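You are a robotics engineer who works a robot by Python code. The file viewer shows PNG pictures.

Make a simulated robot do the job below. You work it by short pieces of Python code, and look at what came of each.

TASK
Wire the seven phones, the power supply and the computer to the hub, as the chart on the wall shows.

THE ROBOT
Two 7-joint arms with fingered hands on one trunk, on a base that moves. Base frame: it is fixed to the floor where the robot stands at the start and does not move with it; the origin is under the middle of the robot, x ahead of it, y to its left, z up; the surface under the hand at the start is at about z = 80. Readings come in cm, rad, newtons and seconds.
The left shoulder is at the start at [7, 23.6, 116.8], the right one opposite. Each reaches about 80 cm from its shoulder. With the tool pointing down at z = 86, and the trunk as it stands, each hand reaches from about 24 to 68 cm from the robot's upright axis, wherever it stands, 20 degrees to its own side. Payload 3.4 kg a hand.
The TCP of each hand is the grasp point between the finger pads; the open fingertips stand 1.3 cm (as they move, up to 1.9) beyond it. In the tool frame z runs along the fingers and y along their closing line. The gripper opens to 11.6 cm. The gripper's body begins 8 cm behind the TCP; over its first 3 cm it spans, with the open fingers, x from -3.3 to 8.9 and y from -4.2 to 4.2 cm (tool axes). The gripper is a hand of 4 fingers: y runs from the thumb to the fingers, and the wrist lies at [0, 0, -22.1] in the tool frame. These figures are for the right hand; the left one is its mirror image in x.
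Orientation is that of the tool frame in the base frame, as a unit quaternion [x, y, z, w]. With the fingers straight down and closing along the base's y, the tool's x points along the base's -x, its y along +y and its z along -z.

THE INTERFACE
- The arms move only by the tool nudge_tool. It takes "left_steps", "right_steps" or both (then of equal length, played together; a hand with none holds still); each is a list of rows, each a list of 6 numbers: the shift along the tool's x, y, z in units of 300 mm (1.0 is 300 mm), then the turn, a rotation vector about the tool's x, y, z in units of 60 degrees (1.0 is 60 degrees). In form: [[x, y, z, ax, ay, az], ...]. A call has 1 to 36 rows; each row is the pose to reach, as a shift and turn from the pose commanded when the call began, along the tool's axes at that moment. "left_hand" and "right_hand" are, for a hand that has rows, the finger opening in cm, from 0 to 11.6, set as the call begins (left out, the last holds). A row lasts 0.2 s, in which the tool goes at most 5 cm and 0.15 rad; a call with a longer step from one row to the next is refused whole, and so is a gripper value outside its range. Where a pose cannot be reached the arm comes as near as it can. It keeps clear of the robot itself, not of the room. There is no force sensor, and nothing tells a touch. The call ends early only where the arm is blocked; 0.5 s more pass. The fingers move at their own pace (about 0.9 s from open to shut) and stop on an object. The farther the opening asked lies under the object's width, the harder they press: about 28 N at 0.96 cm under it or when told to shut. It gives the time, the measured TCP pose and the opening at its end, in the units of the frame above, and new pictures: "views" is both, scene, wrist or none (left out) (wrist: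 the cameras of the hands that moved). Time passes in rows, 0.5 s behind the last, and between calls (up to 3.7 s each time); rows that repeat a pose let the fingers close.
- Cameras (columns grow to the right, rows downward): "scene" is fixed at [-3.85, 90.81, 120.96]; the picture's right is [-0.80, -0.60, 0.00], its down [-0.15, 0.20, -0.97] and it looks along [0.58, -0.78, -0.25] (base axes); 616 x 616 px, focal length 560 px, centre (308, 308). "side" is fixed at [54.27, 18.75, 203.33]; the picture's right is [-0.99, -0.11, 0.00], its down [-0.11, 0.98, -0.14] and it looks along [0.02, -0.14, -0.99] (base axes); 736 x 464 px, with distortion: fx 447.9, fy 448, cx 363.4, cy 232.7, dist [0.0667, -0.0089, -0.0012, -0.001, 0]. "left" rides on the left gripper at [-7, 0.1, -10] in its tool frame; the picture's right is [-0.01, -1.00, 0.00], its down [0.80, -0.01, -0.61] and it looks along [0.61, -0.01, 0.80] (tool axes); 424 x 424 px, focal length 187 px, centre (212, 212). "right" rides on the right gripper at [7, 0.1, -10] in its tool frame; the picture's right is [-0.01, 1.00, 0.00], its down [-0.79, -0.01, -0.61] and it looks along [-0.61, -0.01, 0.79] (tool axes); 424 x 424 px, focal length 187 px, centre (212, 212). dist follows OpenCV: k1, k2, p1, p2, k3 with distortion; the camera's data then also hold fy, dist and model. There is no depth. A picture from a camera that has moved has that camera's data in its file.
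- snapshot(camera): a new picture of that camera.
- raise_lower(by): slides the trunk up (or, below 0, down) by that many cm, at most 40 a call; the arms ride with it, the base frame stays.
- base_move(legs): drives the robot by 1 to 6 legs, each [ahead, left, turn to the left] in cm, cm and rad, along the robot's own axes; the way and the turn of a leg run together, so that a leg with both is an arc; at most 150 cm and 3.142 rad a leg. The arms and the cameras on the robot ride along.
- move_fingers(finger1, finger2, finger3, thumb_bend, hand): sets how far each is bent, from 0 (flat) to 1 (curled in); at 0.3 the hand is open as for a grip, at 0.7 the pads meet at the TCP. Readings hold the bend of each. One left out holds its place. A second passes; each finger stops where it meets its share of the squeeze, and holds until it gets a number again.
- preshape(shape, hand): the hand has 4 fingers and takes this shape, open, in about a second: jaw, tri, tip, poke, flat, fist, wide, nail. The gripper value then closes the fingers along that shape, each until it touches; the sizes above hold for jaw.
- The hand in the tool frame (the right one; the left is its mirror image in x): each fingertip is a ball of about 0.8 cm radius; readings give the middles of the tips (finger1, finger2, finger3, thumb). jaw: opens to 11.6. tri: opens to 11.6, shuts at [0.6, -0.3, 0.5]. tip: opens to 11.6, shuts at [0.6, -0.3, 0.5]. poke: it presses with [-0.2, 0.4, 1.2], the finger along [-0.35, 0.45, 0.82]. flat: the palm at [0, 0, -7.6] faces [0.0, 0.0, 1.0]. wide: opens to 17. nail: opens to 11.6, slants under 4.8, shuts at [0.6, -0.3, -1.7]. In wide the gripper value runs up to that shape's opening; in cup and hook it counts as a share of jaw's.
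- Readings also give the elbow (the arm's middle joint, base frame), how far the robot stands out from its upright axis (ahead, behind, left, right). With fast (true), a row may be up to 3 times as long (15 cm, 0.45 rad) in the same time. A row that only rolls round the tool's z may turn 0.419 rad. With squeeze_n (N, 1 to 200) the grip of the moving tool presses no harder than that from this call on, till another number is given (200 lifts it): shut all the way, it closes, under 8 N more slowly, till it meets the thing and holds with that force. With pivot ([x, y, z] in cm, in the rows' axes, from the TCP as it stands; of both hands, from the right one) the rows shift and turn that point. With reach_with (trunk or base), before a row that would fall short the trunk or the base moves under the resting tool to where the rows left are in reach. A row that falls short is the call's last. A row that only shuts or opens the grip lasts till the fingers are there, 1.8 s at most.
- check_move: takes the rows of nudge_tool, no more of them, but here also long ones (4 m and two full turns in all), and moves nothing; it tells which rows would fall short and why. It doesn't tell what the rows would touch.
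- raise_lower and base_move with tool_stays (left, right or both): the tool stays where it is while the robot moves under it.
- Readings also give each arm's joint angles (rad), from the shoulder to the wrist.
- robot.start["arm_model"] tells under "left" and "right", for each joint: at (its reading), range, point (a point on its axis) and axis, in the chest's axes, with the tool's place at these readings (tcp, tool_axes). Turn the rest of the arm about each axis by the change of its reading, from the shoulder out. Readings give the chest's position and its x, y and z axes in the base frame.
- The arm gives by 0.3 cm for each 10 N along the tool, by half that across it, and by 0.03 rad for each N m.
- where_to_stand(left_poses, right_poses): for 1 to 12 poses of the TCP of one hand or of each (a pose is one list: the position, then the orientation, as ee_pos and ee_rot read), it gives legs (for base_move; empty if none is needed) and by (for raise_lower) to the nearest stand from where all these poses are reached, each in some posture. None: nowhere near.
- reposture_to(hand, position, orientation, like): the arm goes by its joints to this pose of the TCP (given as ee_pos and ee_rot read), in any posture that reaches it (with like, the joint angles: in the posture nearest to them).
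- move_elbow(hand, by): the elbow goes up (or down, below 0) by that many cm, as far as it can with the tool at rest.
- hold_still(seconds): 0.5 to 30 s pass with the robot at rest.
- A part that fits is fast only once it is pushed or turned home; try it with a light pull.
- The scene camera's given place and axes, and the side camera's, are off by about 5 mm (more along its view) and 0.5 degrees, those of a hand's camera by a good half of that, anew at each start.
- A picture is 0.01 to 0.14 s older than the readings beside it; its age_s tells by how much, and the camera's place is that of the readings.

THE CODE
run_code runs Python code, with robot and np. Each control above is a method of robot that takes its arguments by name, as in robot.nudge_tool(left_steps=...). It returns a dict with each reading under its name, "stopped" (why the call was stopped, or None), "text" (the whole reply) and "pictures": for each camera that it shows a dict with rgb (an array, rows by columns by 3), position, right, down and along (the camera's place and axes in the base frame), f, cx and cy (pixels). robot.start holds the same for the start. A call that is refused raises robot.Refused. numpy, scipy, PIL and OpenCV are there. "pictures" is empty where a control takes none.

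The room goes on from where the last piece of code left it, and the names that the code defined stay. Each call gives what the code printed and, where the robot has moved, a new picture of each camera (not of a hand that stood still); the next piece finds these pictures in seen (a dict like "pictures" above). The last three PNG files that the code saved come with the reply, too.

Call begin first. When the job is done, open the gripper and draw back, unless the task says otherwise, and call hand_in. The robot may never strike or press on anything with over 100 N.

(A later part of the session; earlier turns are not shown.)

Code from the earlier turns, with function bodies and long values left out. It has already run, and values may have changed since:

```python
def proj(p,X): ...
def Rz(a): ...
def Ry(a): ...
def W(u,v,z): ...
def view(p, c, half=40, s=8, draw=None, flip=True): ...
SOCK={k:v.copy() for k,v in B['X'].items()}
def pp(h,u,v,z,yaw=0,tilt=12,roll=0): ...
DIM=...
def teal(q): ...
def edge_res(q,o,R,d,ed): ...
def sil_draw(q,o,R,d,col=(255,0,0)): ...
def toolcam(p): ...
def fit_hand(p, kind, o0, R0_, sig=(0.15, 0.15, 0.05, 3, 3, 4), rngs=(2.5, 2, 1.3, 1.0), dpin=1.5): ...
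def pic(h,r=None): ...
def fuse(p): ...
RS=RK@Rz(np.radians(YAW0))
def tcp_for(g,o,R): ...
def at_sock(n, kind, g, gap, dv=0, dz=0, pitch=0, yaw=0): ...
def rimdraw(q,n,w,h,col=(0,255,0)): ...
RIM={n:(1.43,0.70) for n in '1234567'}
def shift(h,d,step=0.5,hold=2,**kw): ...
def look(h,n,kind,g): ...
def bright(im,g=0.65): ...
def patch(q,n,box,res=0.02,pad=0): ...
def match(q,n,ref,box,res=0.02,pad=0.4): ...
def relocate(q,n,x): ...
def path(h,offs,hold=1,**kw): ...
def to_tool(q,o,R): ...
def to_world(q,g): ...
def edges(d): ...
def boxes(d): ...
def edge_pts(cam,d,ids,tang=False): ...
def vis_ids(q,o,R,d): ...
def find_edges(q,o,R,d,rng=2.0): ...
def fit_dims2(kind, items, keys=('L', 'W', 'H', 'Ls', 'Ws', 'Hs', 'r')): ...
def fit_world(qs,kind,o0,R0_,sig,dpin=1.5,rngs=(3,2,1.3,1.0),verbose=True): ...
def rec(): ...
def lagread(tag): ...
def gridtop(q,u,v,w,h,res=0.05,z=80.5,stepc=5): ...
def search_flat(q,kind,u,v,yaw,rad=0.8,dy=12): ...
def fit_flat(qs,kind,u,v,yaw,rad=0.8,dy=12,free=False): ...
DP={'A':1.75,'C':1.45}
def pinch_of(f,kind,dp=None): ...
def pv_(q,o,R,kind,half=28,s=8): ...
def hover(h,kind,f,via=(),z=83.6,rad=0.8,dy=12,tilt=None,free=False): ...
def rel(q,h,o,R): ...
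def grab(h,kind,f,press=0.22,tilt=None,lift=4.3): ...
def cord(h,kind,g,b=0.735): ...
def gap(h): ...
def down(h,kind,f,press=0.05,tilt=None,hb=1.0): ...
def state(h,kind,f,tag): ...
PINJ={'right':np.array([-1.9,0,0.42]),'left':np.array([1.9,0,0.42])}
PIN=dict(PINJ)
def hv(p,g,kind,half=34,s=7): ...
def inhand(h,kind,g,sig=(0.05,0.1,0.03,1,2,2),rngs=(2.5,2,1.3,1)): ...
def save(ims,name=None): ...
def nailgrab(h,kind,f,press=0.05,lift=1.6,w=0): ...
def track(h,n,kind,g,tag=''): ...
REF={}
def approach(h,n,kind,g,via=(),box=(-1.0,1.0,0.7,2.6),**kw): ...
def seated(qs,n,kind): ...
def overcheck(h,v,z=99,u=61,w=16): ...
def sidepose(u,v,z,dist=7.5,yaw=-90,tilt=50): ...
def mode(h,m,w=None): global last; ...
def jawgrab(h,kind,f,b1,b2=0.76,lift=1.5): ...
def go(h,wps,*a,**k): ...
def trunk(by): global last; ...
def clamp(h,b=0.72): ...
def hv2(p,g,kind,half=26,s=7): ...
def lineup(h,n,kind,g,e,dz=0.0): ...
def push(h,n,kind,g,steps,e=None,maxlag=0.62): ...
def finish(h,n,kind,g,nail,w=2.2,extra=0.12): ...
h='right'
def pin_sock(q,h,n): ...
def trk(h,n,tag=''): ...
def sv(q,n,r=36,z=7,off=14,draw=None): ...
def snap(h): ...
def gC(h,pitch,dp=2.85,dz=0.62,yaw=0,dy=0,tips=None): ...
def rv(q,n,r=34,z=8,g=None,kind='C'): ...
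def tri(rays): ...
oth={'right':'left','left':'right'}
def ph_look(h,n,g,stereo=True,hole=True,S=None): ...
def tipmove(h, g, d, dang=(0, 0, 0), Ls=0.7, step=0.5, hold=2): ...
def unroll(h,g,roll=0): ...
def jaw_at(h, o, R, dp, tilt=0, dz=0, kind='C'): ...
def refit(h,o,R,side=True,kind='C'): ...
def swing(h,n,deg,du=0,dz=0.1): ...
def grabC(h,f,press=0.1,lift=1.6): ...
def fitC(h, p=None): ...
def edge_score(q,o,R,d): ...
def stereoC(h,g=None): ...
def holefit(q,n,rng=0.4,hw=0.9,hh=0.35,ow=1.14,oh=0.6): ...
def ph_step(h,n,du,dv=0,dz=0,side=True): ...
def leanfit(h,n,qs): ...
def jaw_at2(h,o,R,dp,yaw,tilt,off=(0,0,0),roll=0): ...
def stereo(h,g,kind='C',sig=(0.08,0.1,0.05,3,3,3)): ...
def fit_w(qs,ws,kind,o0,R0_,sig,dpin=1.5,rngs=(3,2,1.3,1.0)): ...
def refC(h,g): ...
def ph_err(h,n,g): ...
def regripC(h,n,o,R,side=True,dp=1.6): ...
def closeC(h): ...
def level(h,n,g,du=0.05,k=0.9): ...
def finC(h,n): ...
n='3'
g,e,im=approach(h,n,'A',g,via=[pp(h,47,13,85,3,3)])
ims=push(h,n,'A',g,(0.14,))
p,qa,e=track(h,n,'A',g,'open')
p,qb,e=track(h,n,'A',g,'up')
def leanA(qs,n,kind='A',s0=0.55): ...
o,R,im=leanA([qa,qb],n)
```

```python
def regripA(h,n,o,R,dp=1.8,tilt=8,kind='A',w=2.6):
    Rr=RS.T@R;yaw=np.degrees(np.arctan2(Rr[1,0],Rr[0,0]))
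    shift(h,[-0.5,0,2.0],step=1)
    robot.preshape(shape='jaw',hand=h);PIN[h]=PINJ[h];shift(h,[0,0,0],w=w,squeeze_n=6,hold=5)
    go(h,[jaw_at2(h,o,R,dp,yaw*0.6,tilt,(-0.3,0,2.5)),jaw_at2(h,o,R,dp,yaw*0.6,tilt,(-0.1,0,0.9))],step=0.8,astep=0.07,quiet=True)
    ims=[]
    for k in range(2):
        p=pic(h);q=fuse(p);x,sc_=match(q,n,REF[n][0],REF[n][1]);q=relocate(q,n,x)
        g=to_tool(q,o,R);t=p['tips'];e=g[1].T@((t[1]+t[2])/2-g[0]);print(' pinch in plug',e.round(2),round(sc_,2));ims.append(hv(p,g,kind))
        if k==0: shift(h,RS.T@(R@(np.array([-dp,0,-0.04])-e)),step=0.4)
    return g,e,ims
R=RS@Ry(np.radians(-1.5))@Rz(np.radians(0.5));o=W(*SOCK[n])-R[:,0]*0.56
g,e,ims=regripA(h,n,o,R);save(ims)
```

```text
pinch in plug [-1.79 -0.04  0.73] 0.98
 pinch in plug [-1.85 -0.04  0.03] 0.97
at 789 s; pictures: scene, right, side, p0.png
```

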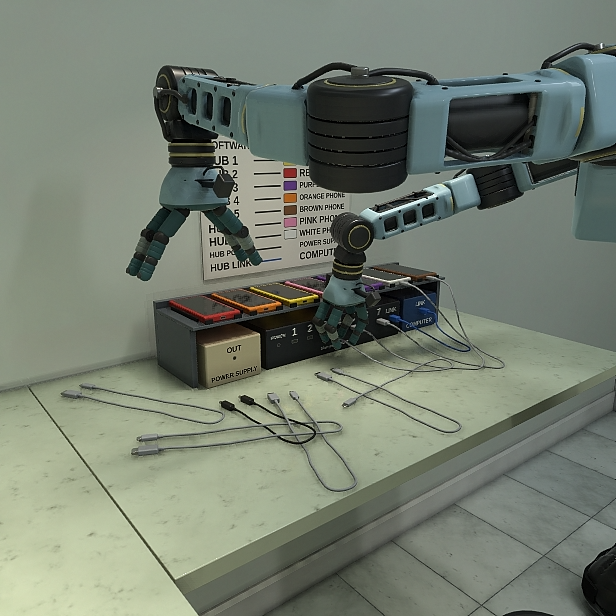

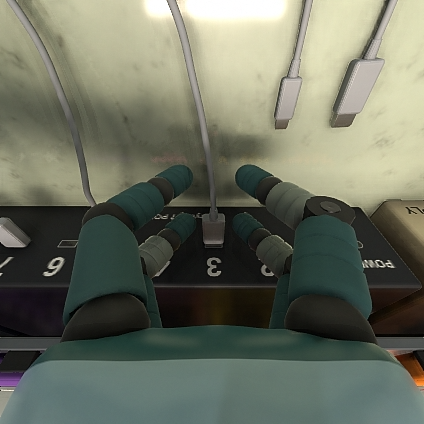

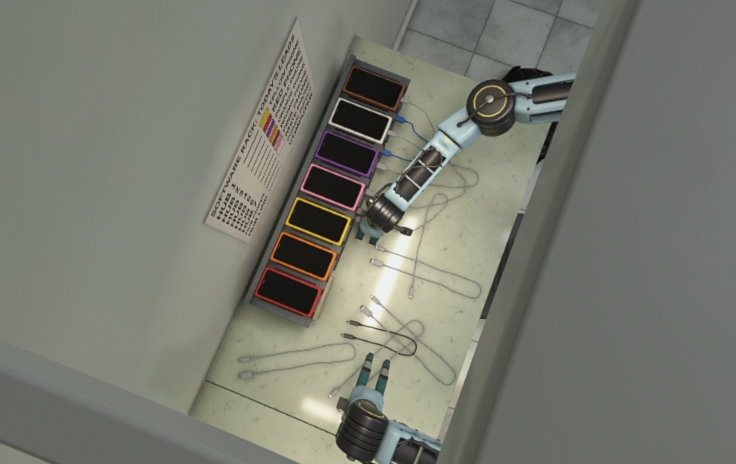

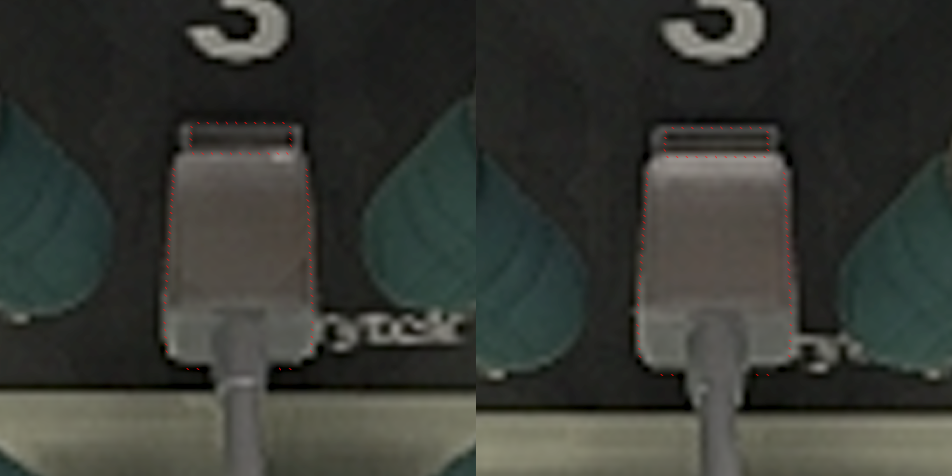

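```python
closeC(h)
p=pic(h);q=fuse(p);x,sc_=match(q,n,REF[n][0],REF[n][1]);q=relocate(q,n,x);g=to_tool(q,o,R);ims=[hv(p,g,'A')]
path(h,[(-0.3,0,0),(-0.6,0,0),(-1,0,0),(-2,0,0),(-3,0,0.5)])
p=pic(h);ims.append(hv(p,g,'A'))
g=fit_hand(p,'A',*g,sig=(0.03,0.1,0.005,1,1.5,2),dpin=1.8)
n='6'
go(h,[at_sock('3','A',g,4,dz=2.5),at_sock(n,'A',g,4,dz=2.5),at_sock(n,'A',g,3,dz=0.5),at_sock(n,'A',g,1.3)],step=1.0,astep=0.08)
def look2(h,n,kind,g,box=(-1.0,1.0,0.7,2.6)):
    p,q,e=look(h,n,kind,g);REF[n]=(patch(q,n,box),box);c=proj(q,W(*SOCK[n]))[0]
    return e,bright(view(q,c-[0,10],34,7,rimdraw(q,n,RIM[n][0]+.25,(RIM[n][1] or RIM[n][0])+.25)+sil_draw(toolcam(p),*g,DIM[kind])),.7)
e,im=look2(h,n,'A',g);ims.append(im);e,im=lineup(h,n,'A',g,e,0.0);ims.append(im);save(ims)
```

```text
gaps 0.91 -0.53
in hand: shift [0.083 0.038 0.002] roll,pitch,yaw [0.1 0.8 0.1] n 54 med px 0.21
right pinch [53.365  1.954 84.762] err [-0.122 -0.062 -0.091] deg [-0.17  0.12 -0.13]
 tip vs 6: seen [-1.46 -0.04 -0.07] read [-1.45 -0.03 -0.04] cmd [-1.33 -0.02 -0.03] ang [-0.1  0.1 -0.2] r2 0.89
gap tip seen [-0.55 -0.    0.01] cmd [-0.47  0.02  0.05] lag [0.09 0.02 0.03] m 0.97
gap tip seen [-0.13 -0.09  0.03] cmd [-0.11  0.02  0.04] lag [0.02 0.11 0.  ] m 0.98
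at 801 s; pictures: scene, right, side, p1.png
```

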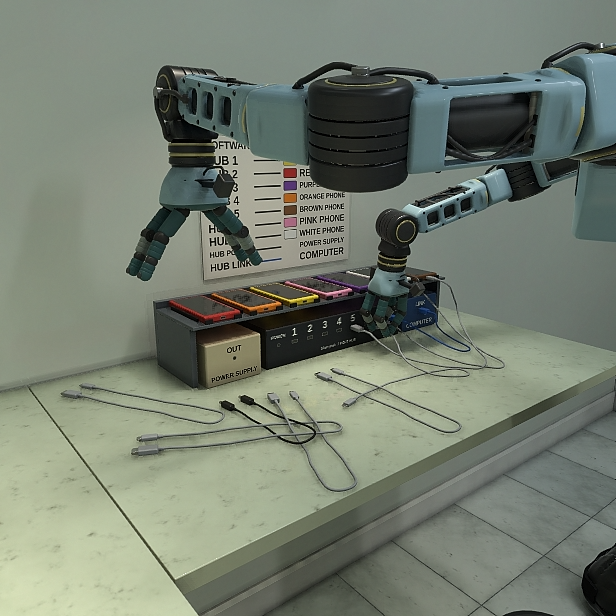

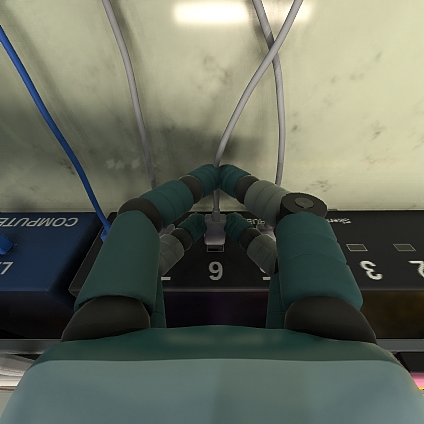

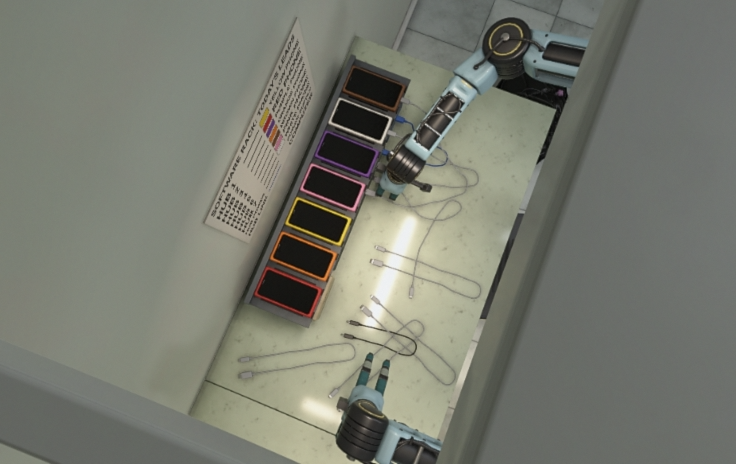

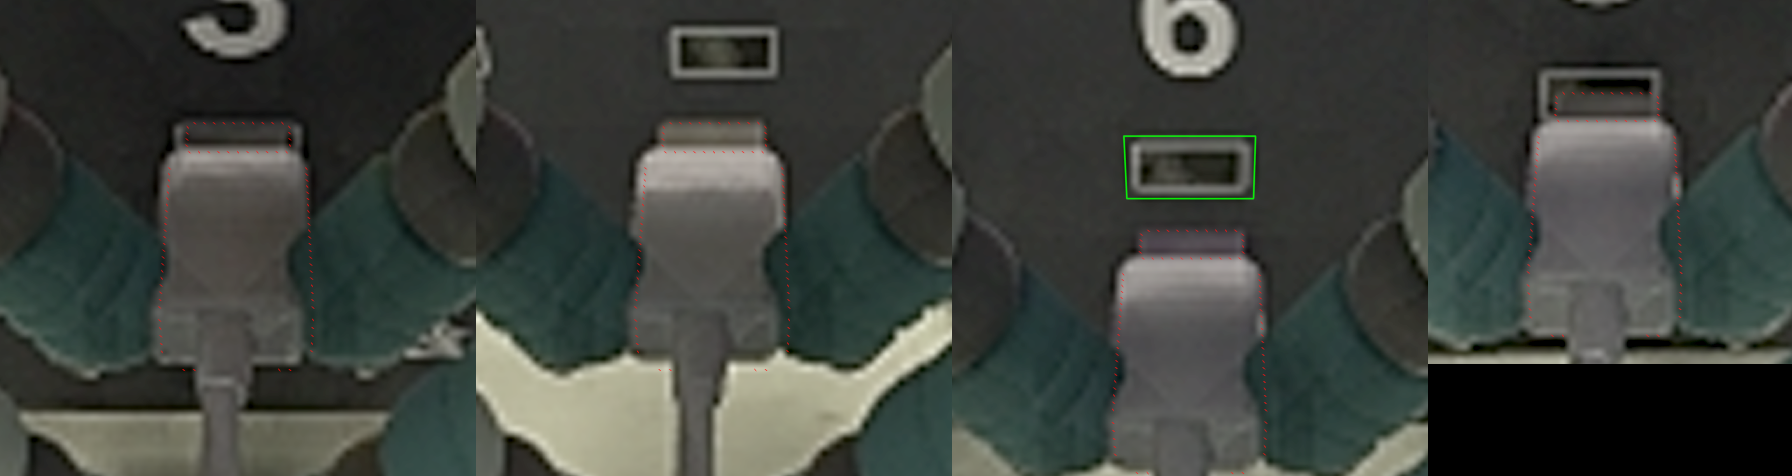

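```python
shift(h,[0,0.08,0],hold=1)
save(push(h,n,'A',g,(0.35,0.25,0.25,0.2,0.2)))
```

```text
push tip seen [ 0.16  0.05 -0.04] cmd [0.24 0.1  0.04] lag [0.08 0.05 0.07] m 0.97
push tip seen [ 0.33  0.05 -0.01] cmd [0.49 0.1  0.04] lag [0.15 0.05 0.04] m 0.98
push tip seen [ 0.46  0.06 -0.03] cmd [0.74 0.1  0.04] lag [0.27 0.04 0.06] m 0.98
push tip seen [ 0.65  0.07 -0.03] cmd [0.94 0.1  0.04] lag [0.29 0.03 0.06] m 0.98
push tip seen [ 0.93  0.04 -0.01] cmd [1.14 0.1  0.04] lag [0.21 0.05 0.05] m 0.97
at 805 s; pictures: scene, right, side, p2.png
```

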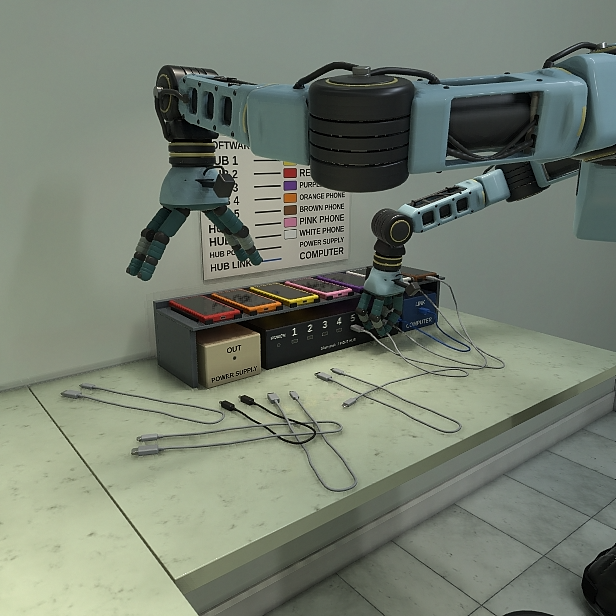

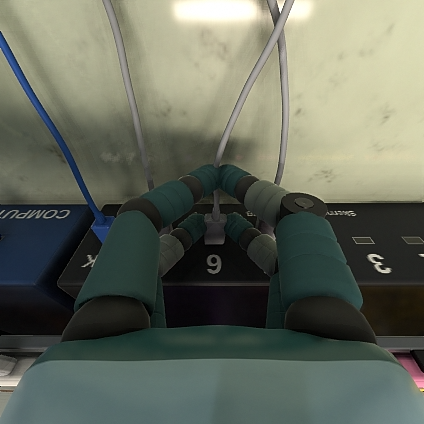

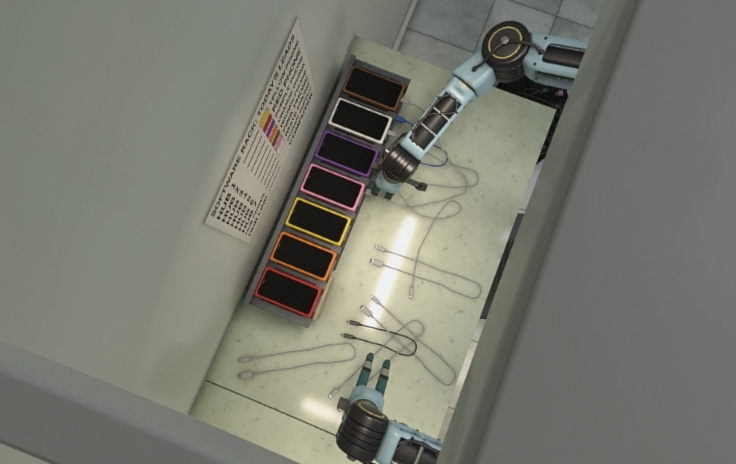

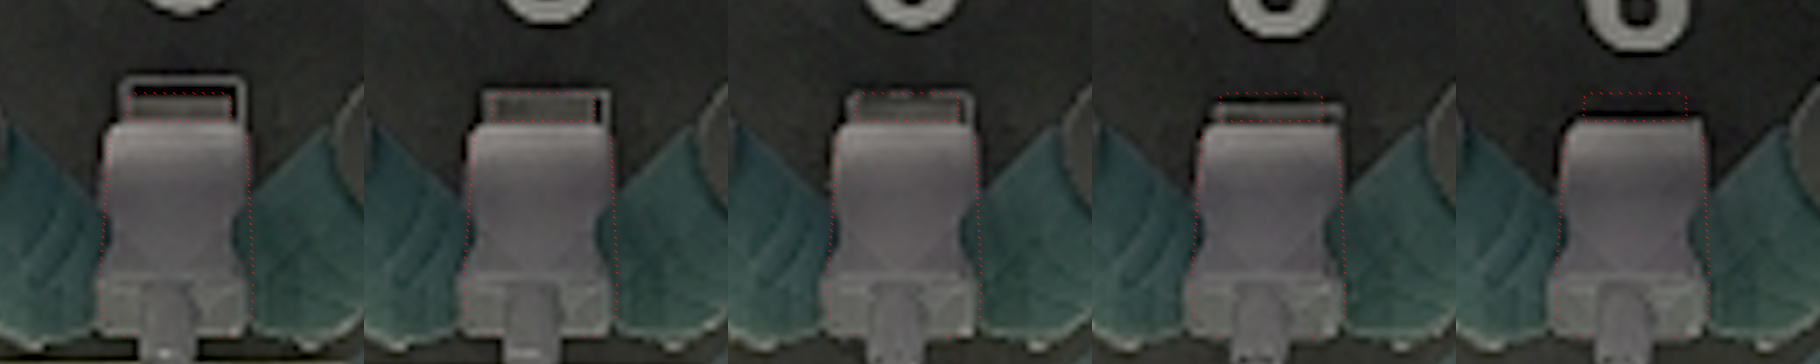

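```python
save(finish(h,n,'A',g,True,w=2.3,extra=0.2))
go(h,[pp(h,51,3,91,0,4),pp(h,47,18.7,89,3,0)],step=2)
DP['C']=2.85;mode(h,'nail',1.6)
f=np.array([49.4,18.88,3.9]);f=hover(h,'C',f,z=83,tilt=0,rad=0.3,dy=4)
```

```text
home? tip seen [ 1.08  0.04 -0.05] cmd [1.34 0.1  0.04] lag [0.25 0.06 0.09] m 0.97
pull  tip seen [ 1.    0.03 -0.05] cmd [0.86 0.1  0.04] lag [-0.14  0.07  0.09] m 0.97
open  tip seen [ 1.09 -0.04 -0.07] cmd [1.01 0.1  0.04] lag [-0.08  0.14  0.11] m 0.97
up    tip seen [ 0.19 -0.    2.49] cmd [0.21 0.1  2.64] lag [0.02 0.1  0.15] m 0.97
fit: shift [-0.296  0.02   0.246] roll,pitch,yaw [ 0.   2.8 -0.1] n [70, 69] med px 0.12
body front from face [-0.3   0.02  0.25]
right pinch [47.14  18.811 88.856] err [ 0.141  0.116 -0.14 ] deg [-0.02  0.11 -0.14]
right pinch [46.672 18.809 82.99 ] err [ 0.115  0.122 -0.01 ] deg [0.11 0.02 0.11]
plug [49.43 18.72  1.33] moved [ 0.03 -0.16 -2.57]
at 819 s; pictures: scene, right, side, p3.png, p4.png
```

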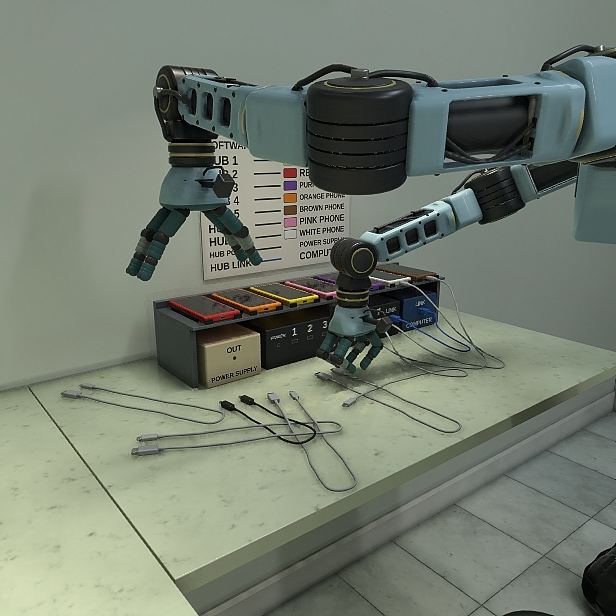

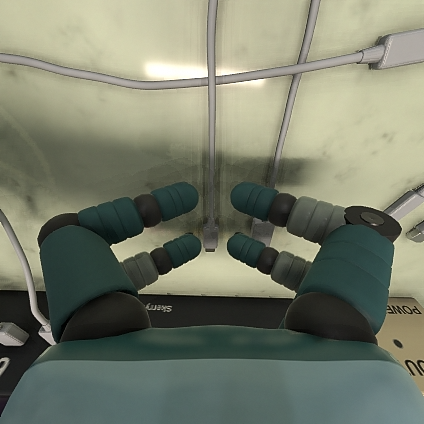

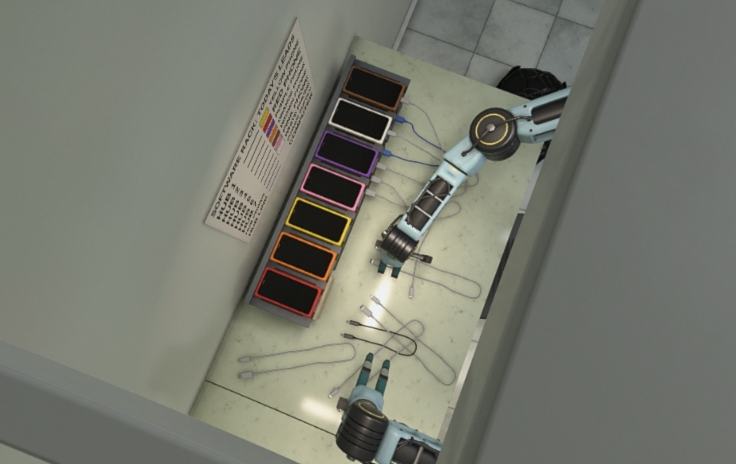

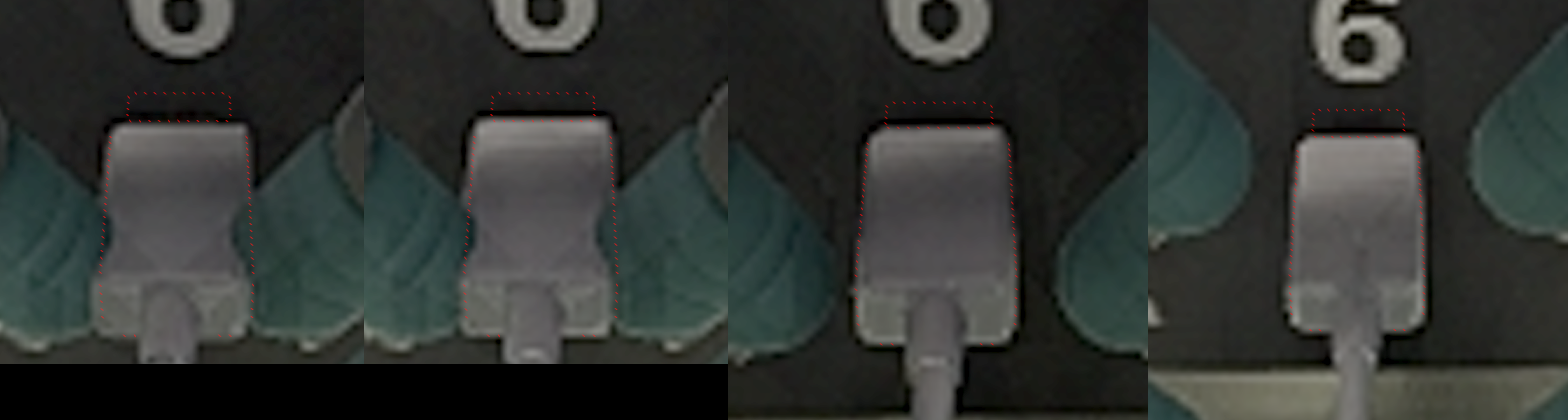

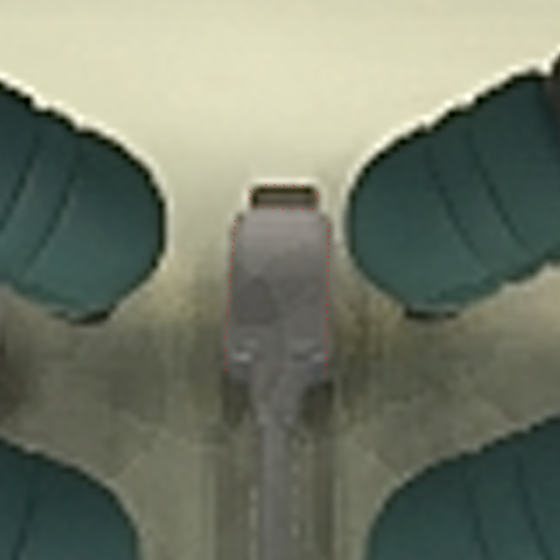

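```python
g,ims=grabC(h,f);save(ims)
```

```text
pinch in plug frame [-2.84  0.14  1.36] yaw 3.1
down [-2.79 -0.21  0.42] read-cmd z 0.07
shut gaps -0.37 -0.26
in hand: shift [-0.011  0.014  0.001] roll,pitch,yaw [ 0.1 -0.2 -0.8] n 30 med px 0.09
  start (15, 3, -0.05) pinch in plug [-2.76  0.04  0.64] gaps -0.37 -0.26 pitch up 15.2
at 824 s; pictures: scene, right, side, p5.png
```

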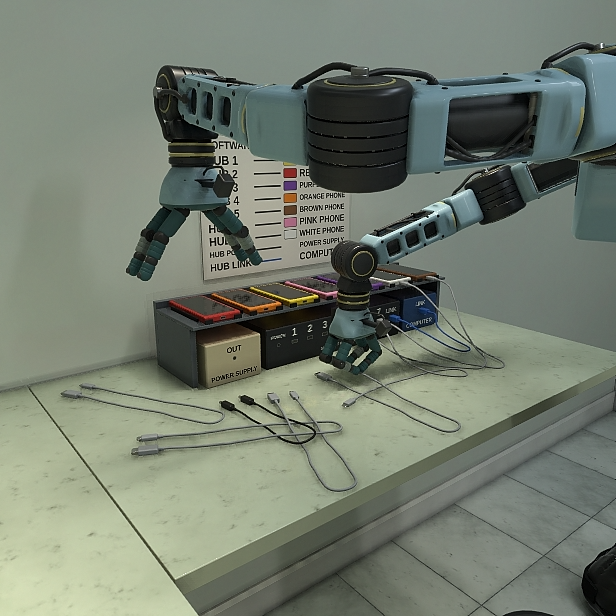

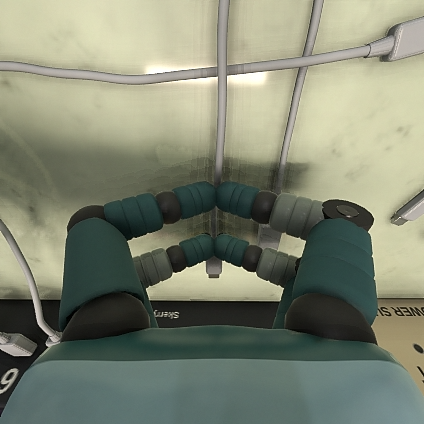

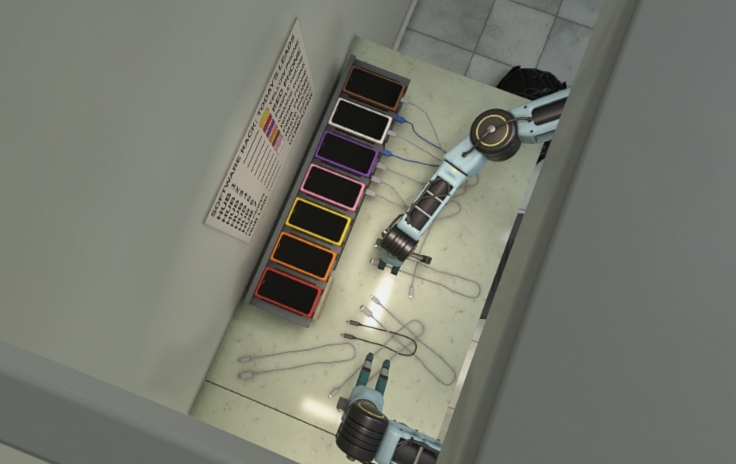

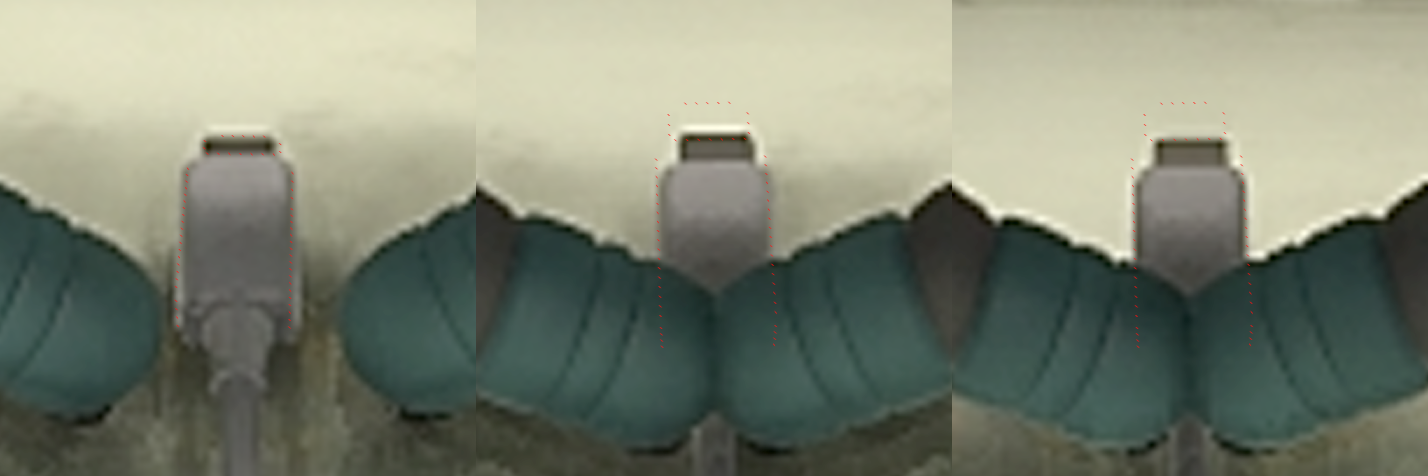

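```python
def edge_score(q,o,R,d):
    ids=vis_ids(q,o,R,d);cam=R.T@(q['position']-o);P_,_=edge_pts(cam,d,ids);uv=np.clip(proj(q,o+P_@R.T).astype(int),0,423)
    wt=lambda P_:np.where(P_[:,0]>0.08,3.0,1.0)
    nvis=(wt(P_)*~teal(q)[uv[:,1],uv[:,0]]).sum()
    ed=find_edges(q,o,R,d,1.0)
    if not ed[0]: return -99
    P2,_=edge_pts(cam,d,ed[0]);r=edge_res(q,o,R,d,ed)/np.maximum(ed[3],1e-3);return (wt(P2)*ed[3]*np.exp(-r*r/2/0.6**2)).sum()-0.6*nvis
def fitC(h,p=None):
    p=p or pic(h);q=toolcam(p);d=DIM['C']
    best=max(((pi,ya,dy) for pi in range(-4,27,2) for ya in range(-9,10,3) for dy in (-0.06,0.05,0.16)),key=lambda a:edge_score(q,*gC(h,a[0],3.0,0.68,a[1],a[2],p['tips']),d))
    g=gC(h,best[0],3.0,0.68,best[1],best[2],p['tips'])
    g=fit_hand(p,'C',*g,sig=(0.03,0.06,0.02,0.2,3,2),dpin=2.85,rngs=(1.5,1.2,1));t=p['tips'];pin=(t[1]+t[2])/2
    print('  start',best,'pinch in plug',(g[1].T@(pin-g[0])).round(2),'gaps',round(t[1,1]-t[2,1]-1.6,2),round(t[0,1]-t[3,1]-1.6,2),'pitch up',-np.degrees(np.arcsin(g[1][2,0])).round(1))
    return g,hv(p,g,'C')
g,im=fitC(h);ims=[im];n='purple'
go(h,[pp(h,46,17.5,88,-5,0),pp(h,47,10,94.5,-20,-3),pp(h,52,2,96,-18,-4),pp(h,55.5,-0.5,96,-12,-5)],step=1.0,astep=0.06)
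go(h,[pp(h,50.5,0.5,95.5,-3,-5),at_sock(n,'C',g,4.0,dz=0.1)],step=0.9,astep=0.06)
g,im=fitC(h);ims.append(im);save(ims)
```

```text
in hand: shift [-0.028 -0.012 -0.002] roll,pitch,yaw [ 0.  -1.1 -0.2] n 38 med px 0.29
  start (6, 0, 0.05) pinch in plug [-2.89 -0.04  0.68] gaps -0.37 -0.26 pitch up 7.1
right pinch [55.317 -0.611 96.223] err [-0.171 -0.108  0.208] deg [-0.16 -0.39 -0.19]
right pinch [49.957  0.689 93.354] err [-0.21   0.004 -0.007] deg [-0.06 -0.   -0.12]
in hand: shift [-0.118 -0.09  -0.011] roll,pitch,yaw [ 0.  -1.2  1.4] n 30 med px 0.28
  start (8, 0, 0.05) pinch in plug [-2.77  0.04  0.68] gaps -0.37 -0.26 pitch up 9.2
at 834 s; pictures: scene, right, side, p6.png
```

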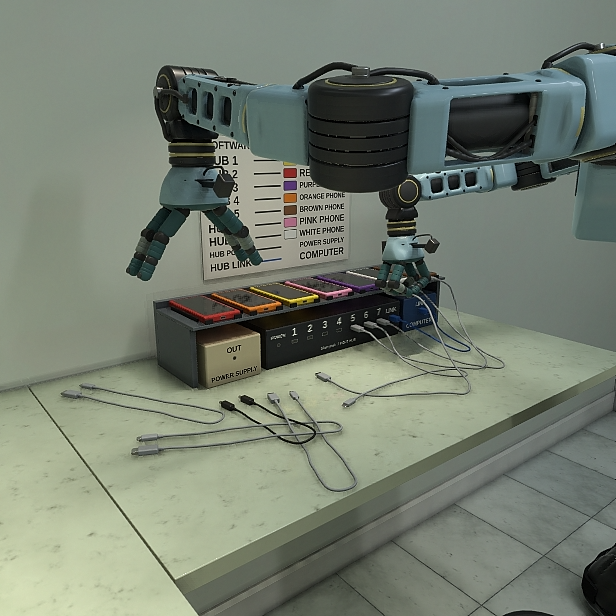

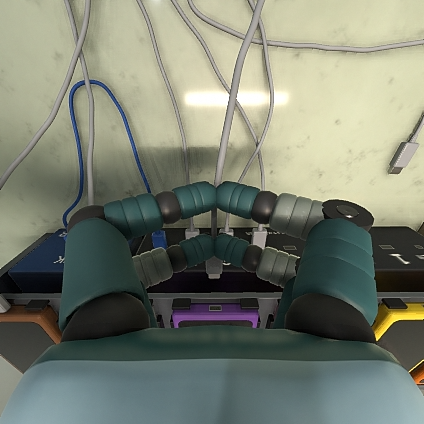

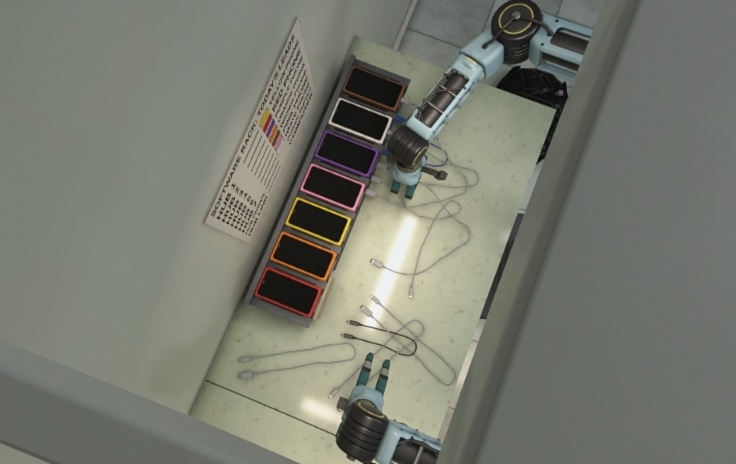

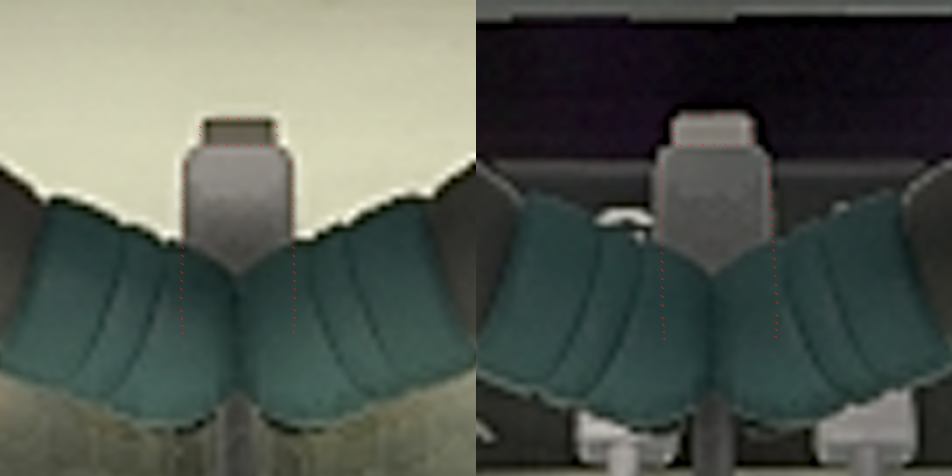

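```python
def fitC2(h,g,dp=3.02):
    # depth along the view ray is pinned by the relief's place in the nails
    p=pic(h);pit=-np.degrees(np.arcsin(g[1][2,0]));q=toolcam(p);d=DIM['C']
    best=max(((pi,ya,dy) for pi in np.arange(pit-5,pit+5.1,1.25) for ya in (-3,0,3) for dy in (-0.06,0.05,0.16)),key=lambda a:edge_score(q,*gC(h,a[0],dp,0.68,a[1],a[2],p['tips']),d))
    g=fit_hand(p,'C',*gC(h,best[0],dp,0.68,best[1],best[2],p['tips']),sig=(0.002,0.06,0.002,0.1,3,0.6),dpin=2.85,rngs=(1.5,1.2,1));print('  pitch up',-np.degrees(np.arcsin(g[1][2,0])).round(1));return g
g=fitC2(h,g)
go('left',[pp('left',44,32,102,-70,30),sidepose(45,SOCK[n][1],93.5,13)],step=2.5,astep=0.12)
go(h,[at_sock(n,'C',g,0.9,dz=0.12,pitch=0)],step=0.6,astep=0.05)
e=ph_err(h,n,g)
def both(h,n,g):
    p=pic(h);q=fuse(p);q2=fuse(snap(oth[h]));o,R=to_world(q,g);d=DIM['C']
    return [bright(view(q,proj(q,o+R[:,0]*0.5)[0],22,10,sil_draw(q,o,R,d)),.8),bright(view(q2,proj(q2,o+R[:,0]*0.3)[0],16,14),.8)]
save(both(h,n,g))
```

```text
in hand: shift [-0.    -0.064 -0.   ] roll,pitch,yaw [0.  1.2 0.8] n 30 med px 0.5
  pitch up 6.7
left pinch [45.159 12.313 93.538] err [ 0.158  0.2   -0.15 ] deg [-0.08  0.13 -0.06]
right pinch [53.284  0.613 93.382] err [ 0.063 -0.099  0.013] deg [ 0.02  0.15 -0.24]
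 tip vs hole (mono, fixed g) [-0.8  -0.15  0.03] score 0.69 hole [0.14 0.13]
at 842 s; pictures: scene, right, left, side, p0.png
```

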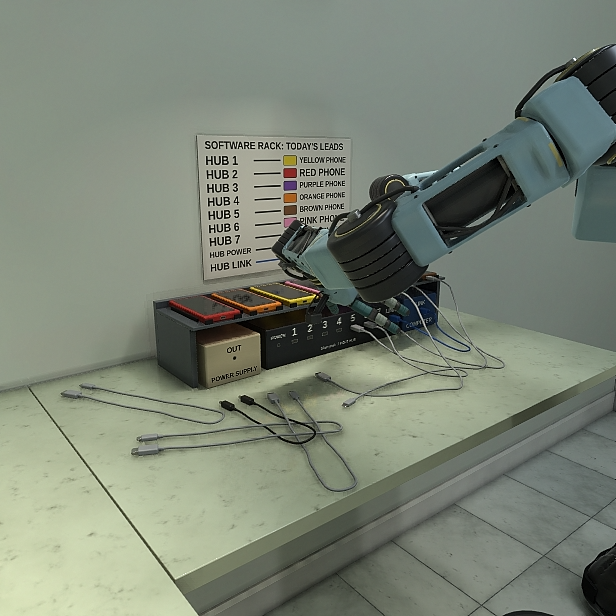

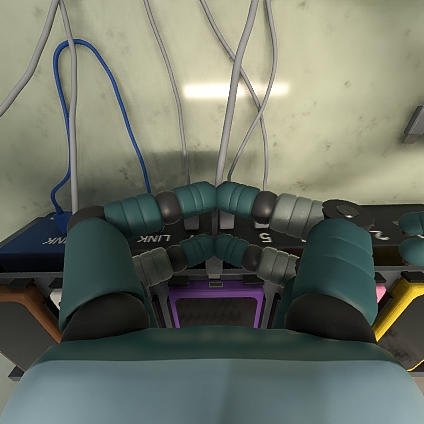

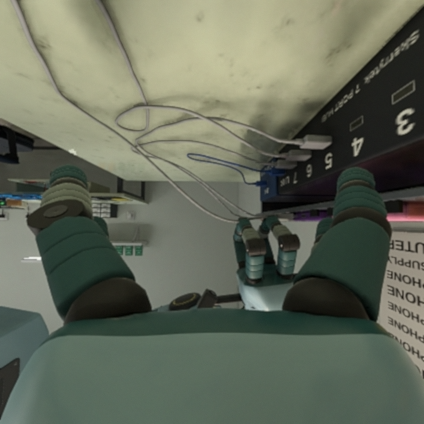

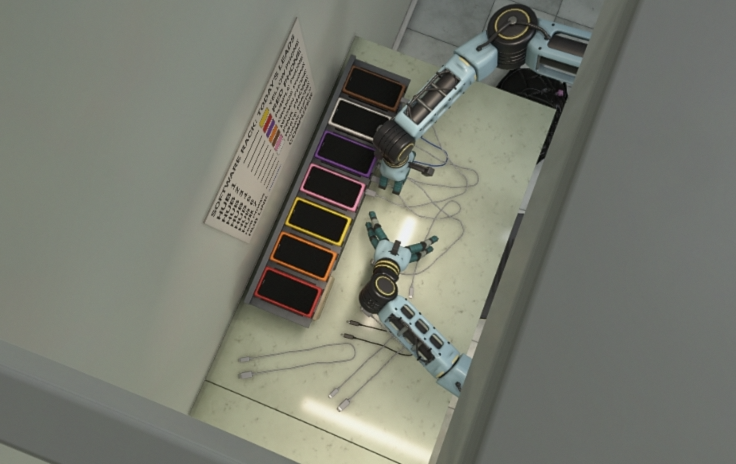

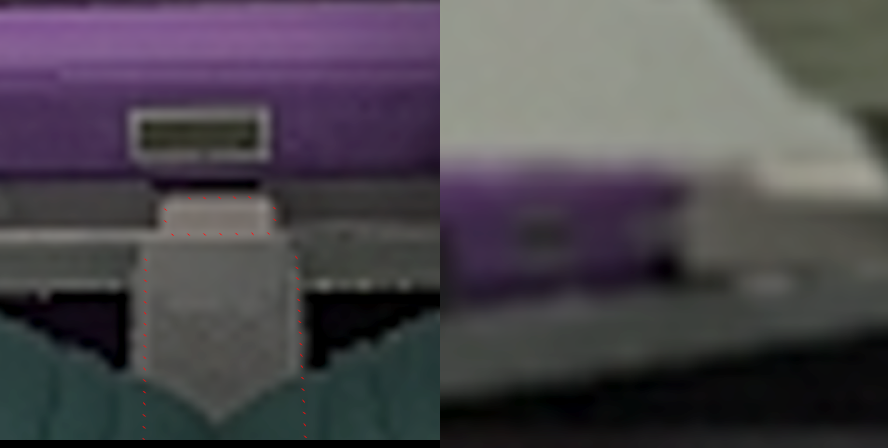

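```python
ims=[ph_step(h,n,du,dv,dz) for du,dv,dz in ((0.4,0.12,0.0),(0.22,0,0))];save(ims)
```

```text
pinch [-4.07  0.16  0.69] cmd [-4.08  0.13  0.63] lag [-0.01 -0.03 -0.06] gap -0.37
pinch [-3.93  0.17  0.78] cmd [-3.86  0.13  0.63] lag [ 0.08 -0.04 -0.15] gap -0.37
at 843 s; pictures: scene, right, side, p1.png
```

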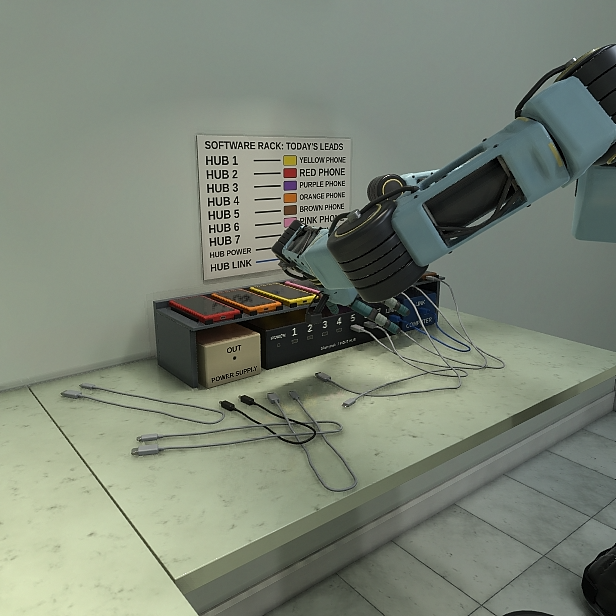

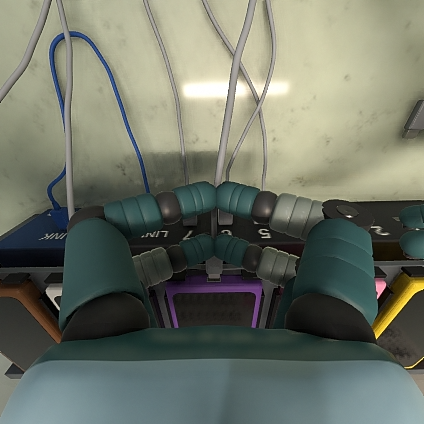

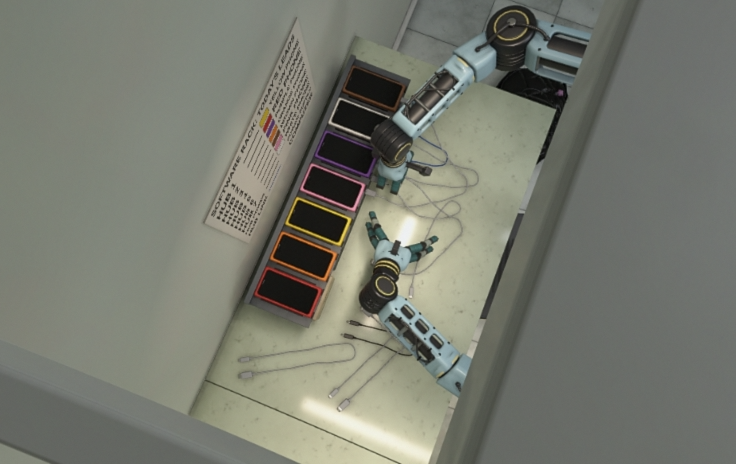

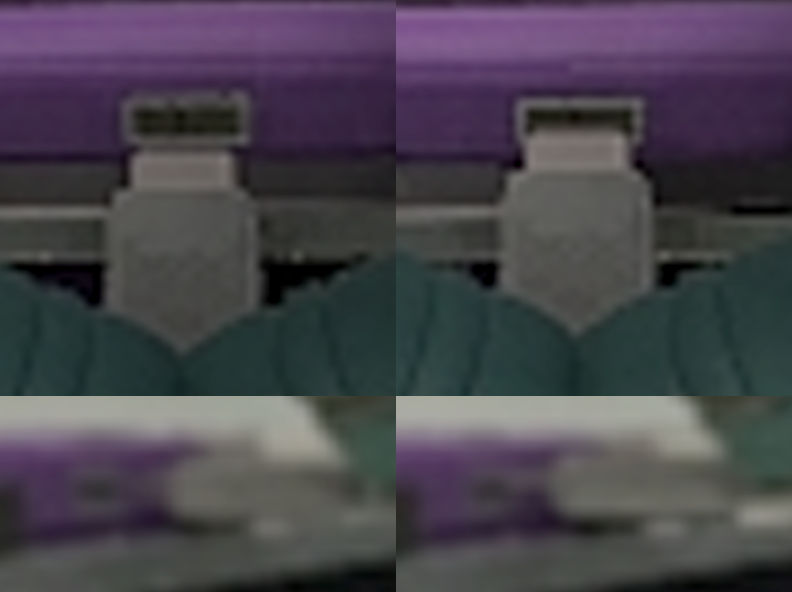

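```python
ims=[ph_step(h,n,du,dv,dz) for du,dv,dz in ((0.2,-0.02,-0.04),(0.16,0,0),(0.14,0,0))];save(ims)
```

```text
pinch [-3.69  0.16  0.66] cmd [-3.66  0.11  0.59] lag [ 0.04 -0.05 -0.07] gap -0.37
pinch [-3.58  0.13  0.69] cmd [-3.5   0.11  0.59] lag [ 0.08 -0.02 -0.1 ] gap -0.37
pinch [-3.46 -0.02  0.65] cmd [-3.36  0.11  0.59] lag [ 0.1   0.12 -0.06] gap -0.37
at 845 s; pictures: scene, right, side, p2.png
```

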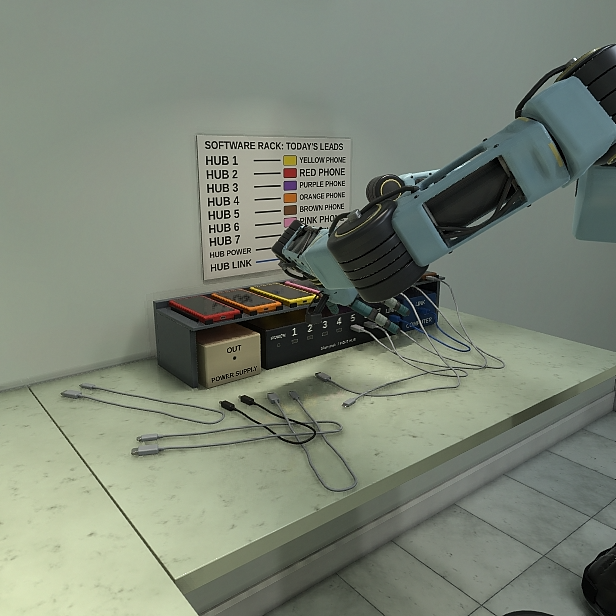

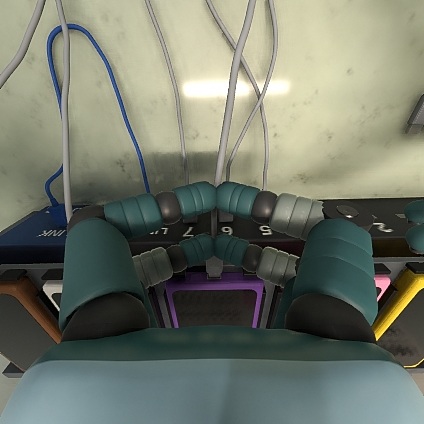

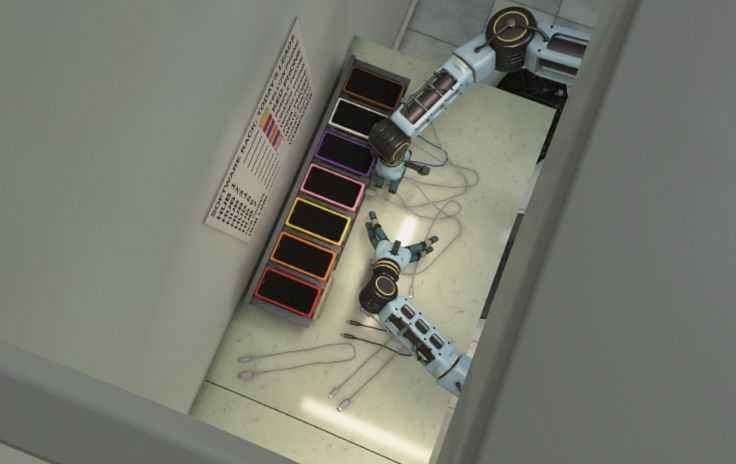

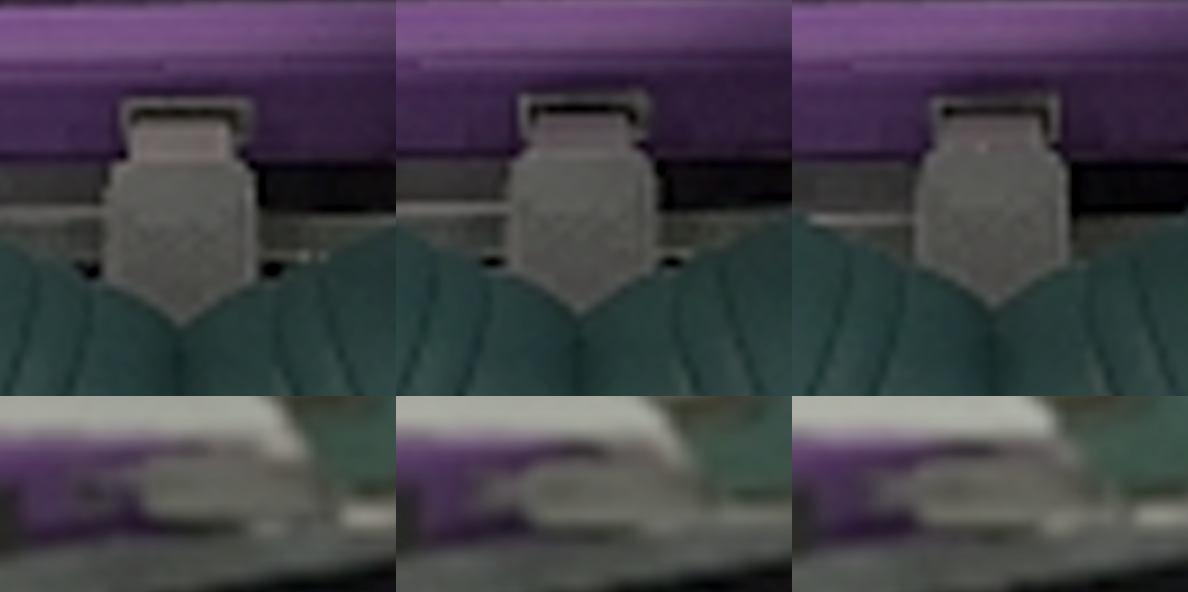

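```python
ims=[ph_step(h,n,du,dv,dz) for du,dv,dz in ((0.1,-0.05,0.03),(0.1,0,0))];save(ims)
```

```text
pinch [-3.4  -0.02  0.74] cmd [-3.26  0.06  0.62] lag [ 0.14  0.08 -0.12] gap -0.37
pinch [-3.37 -0.03  0.71] cmd [-3.16  0.06  0.62] lag [ 0.21  0.09 -0.08] gap -0.37
at 846 s; pictures: scene, side, p3.png
```

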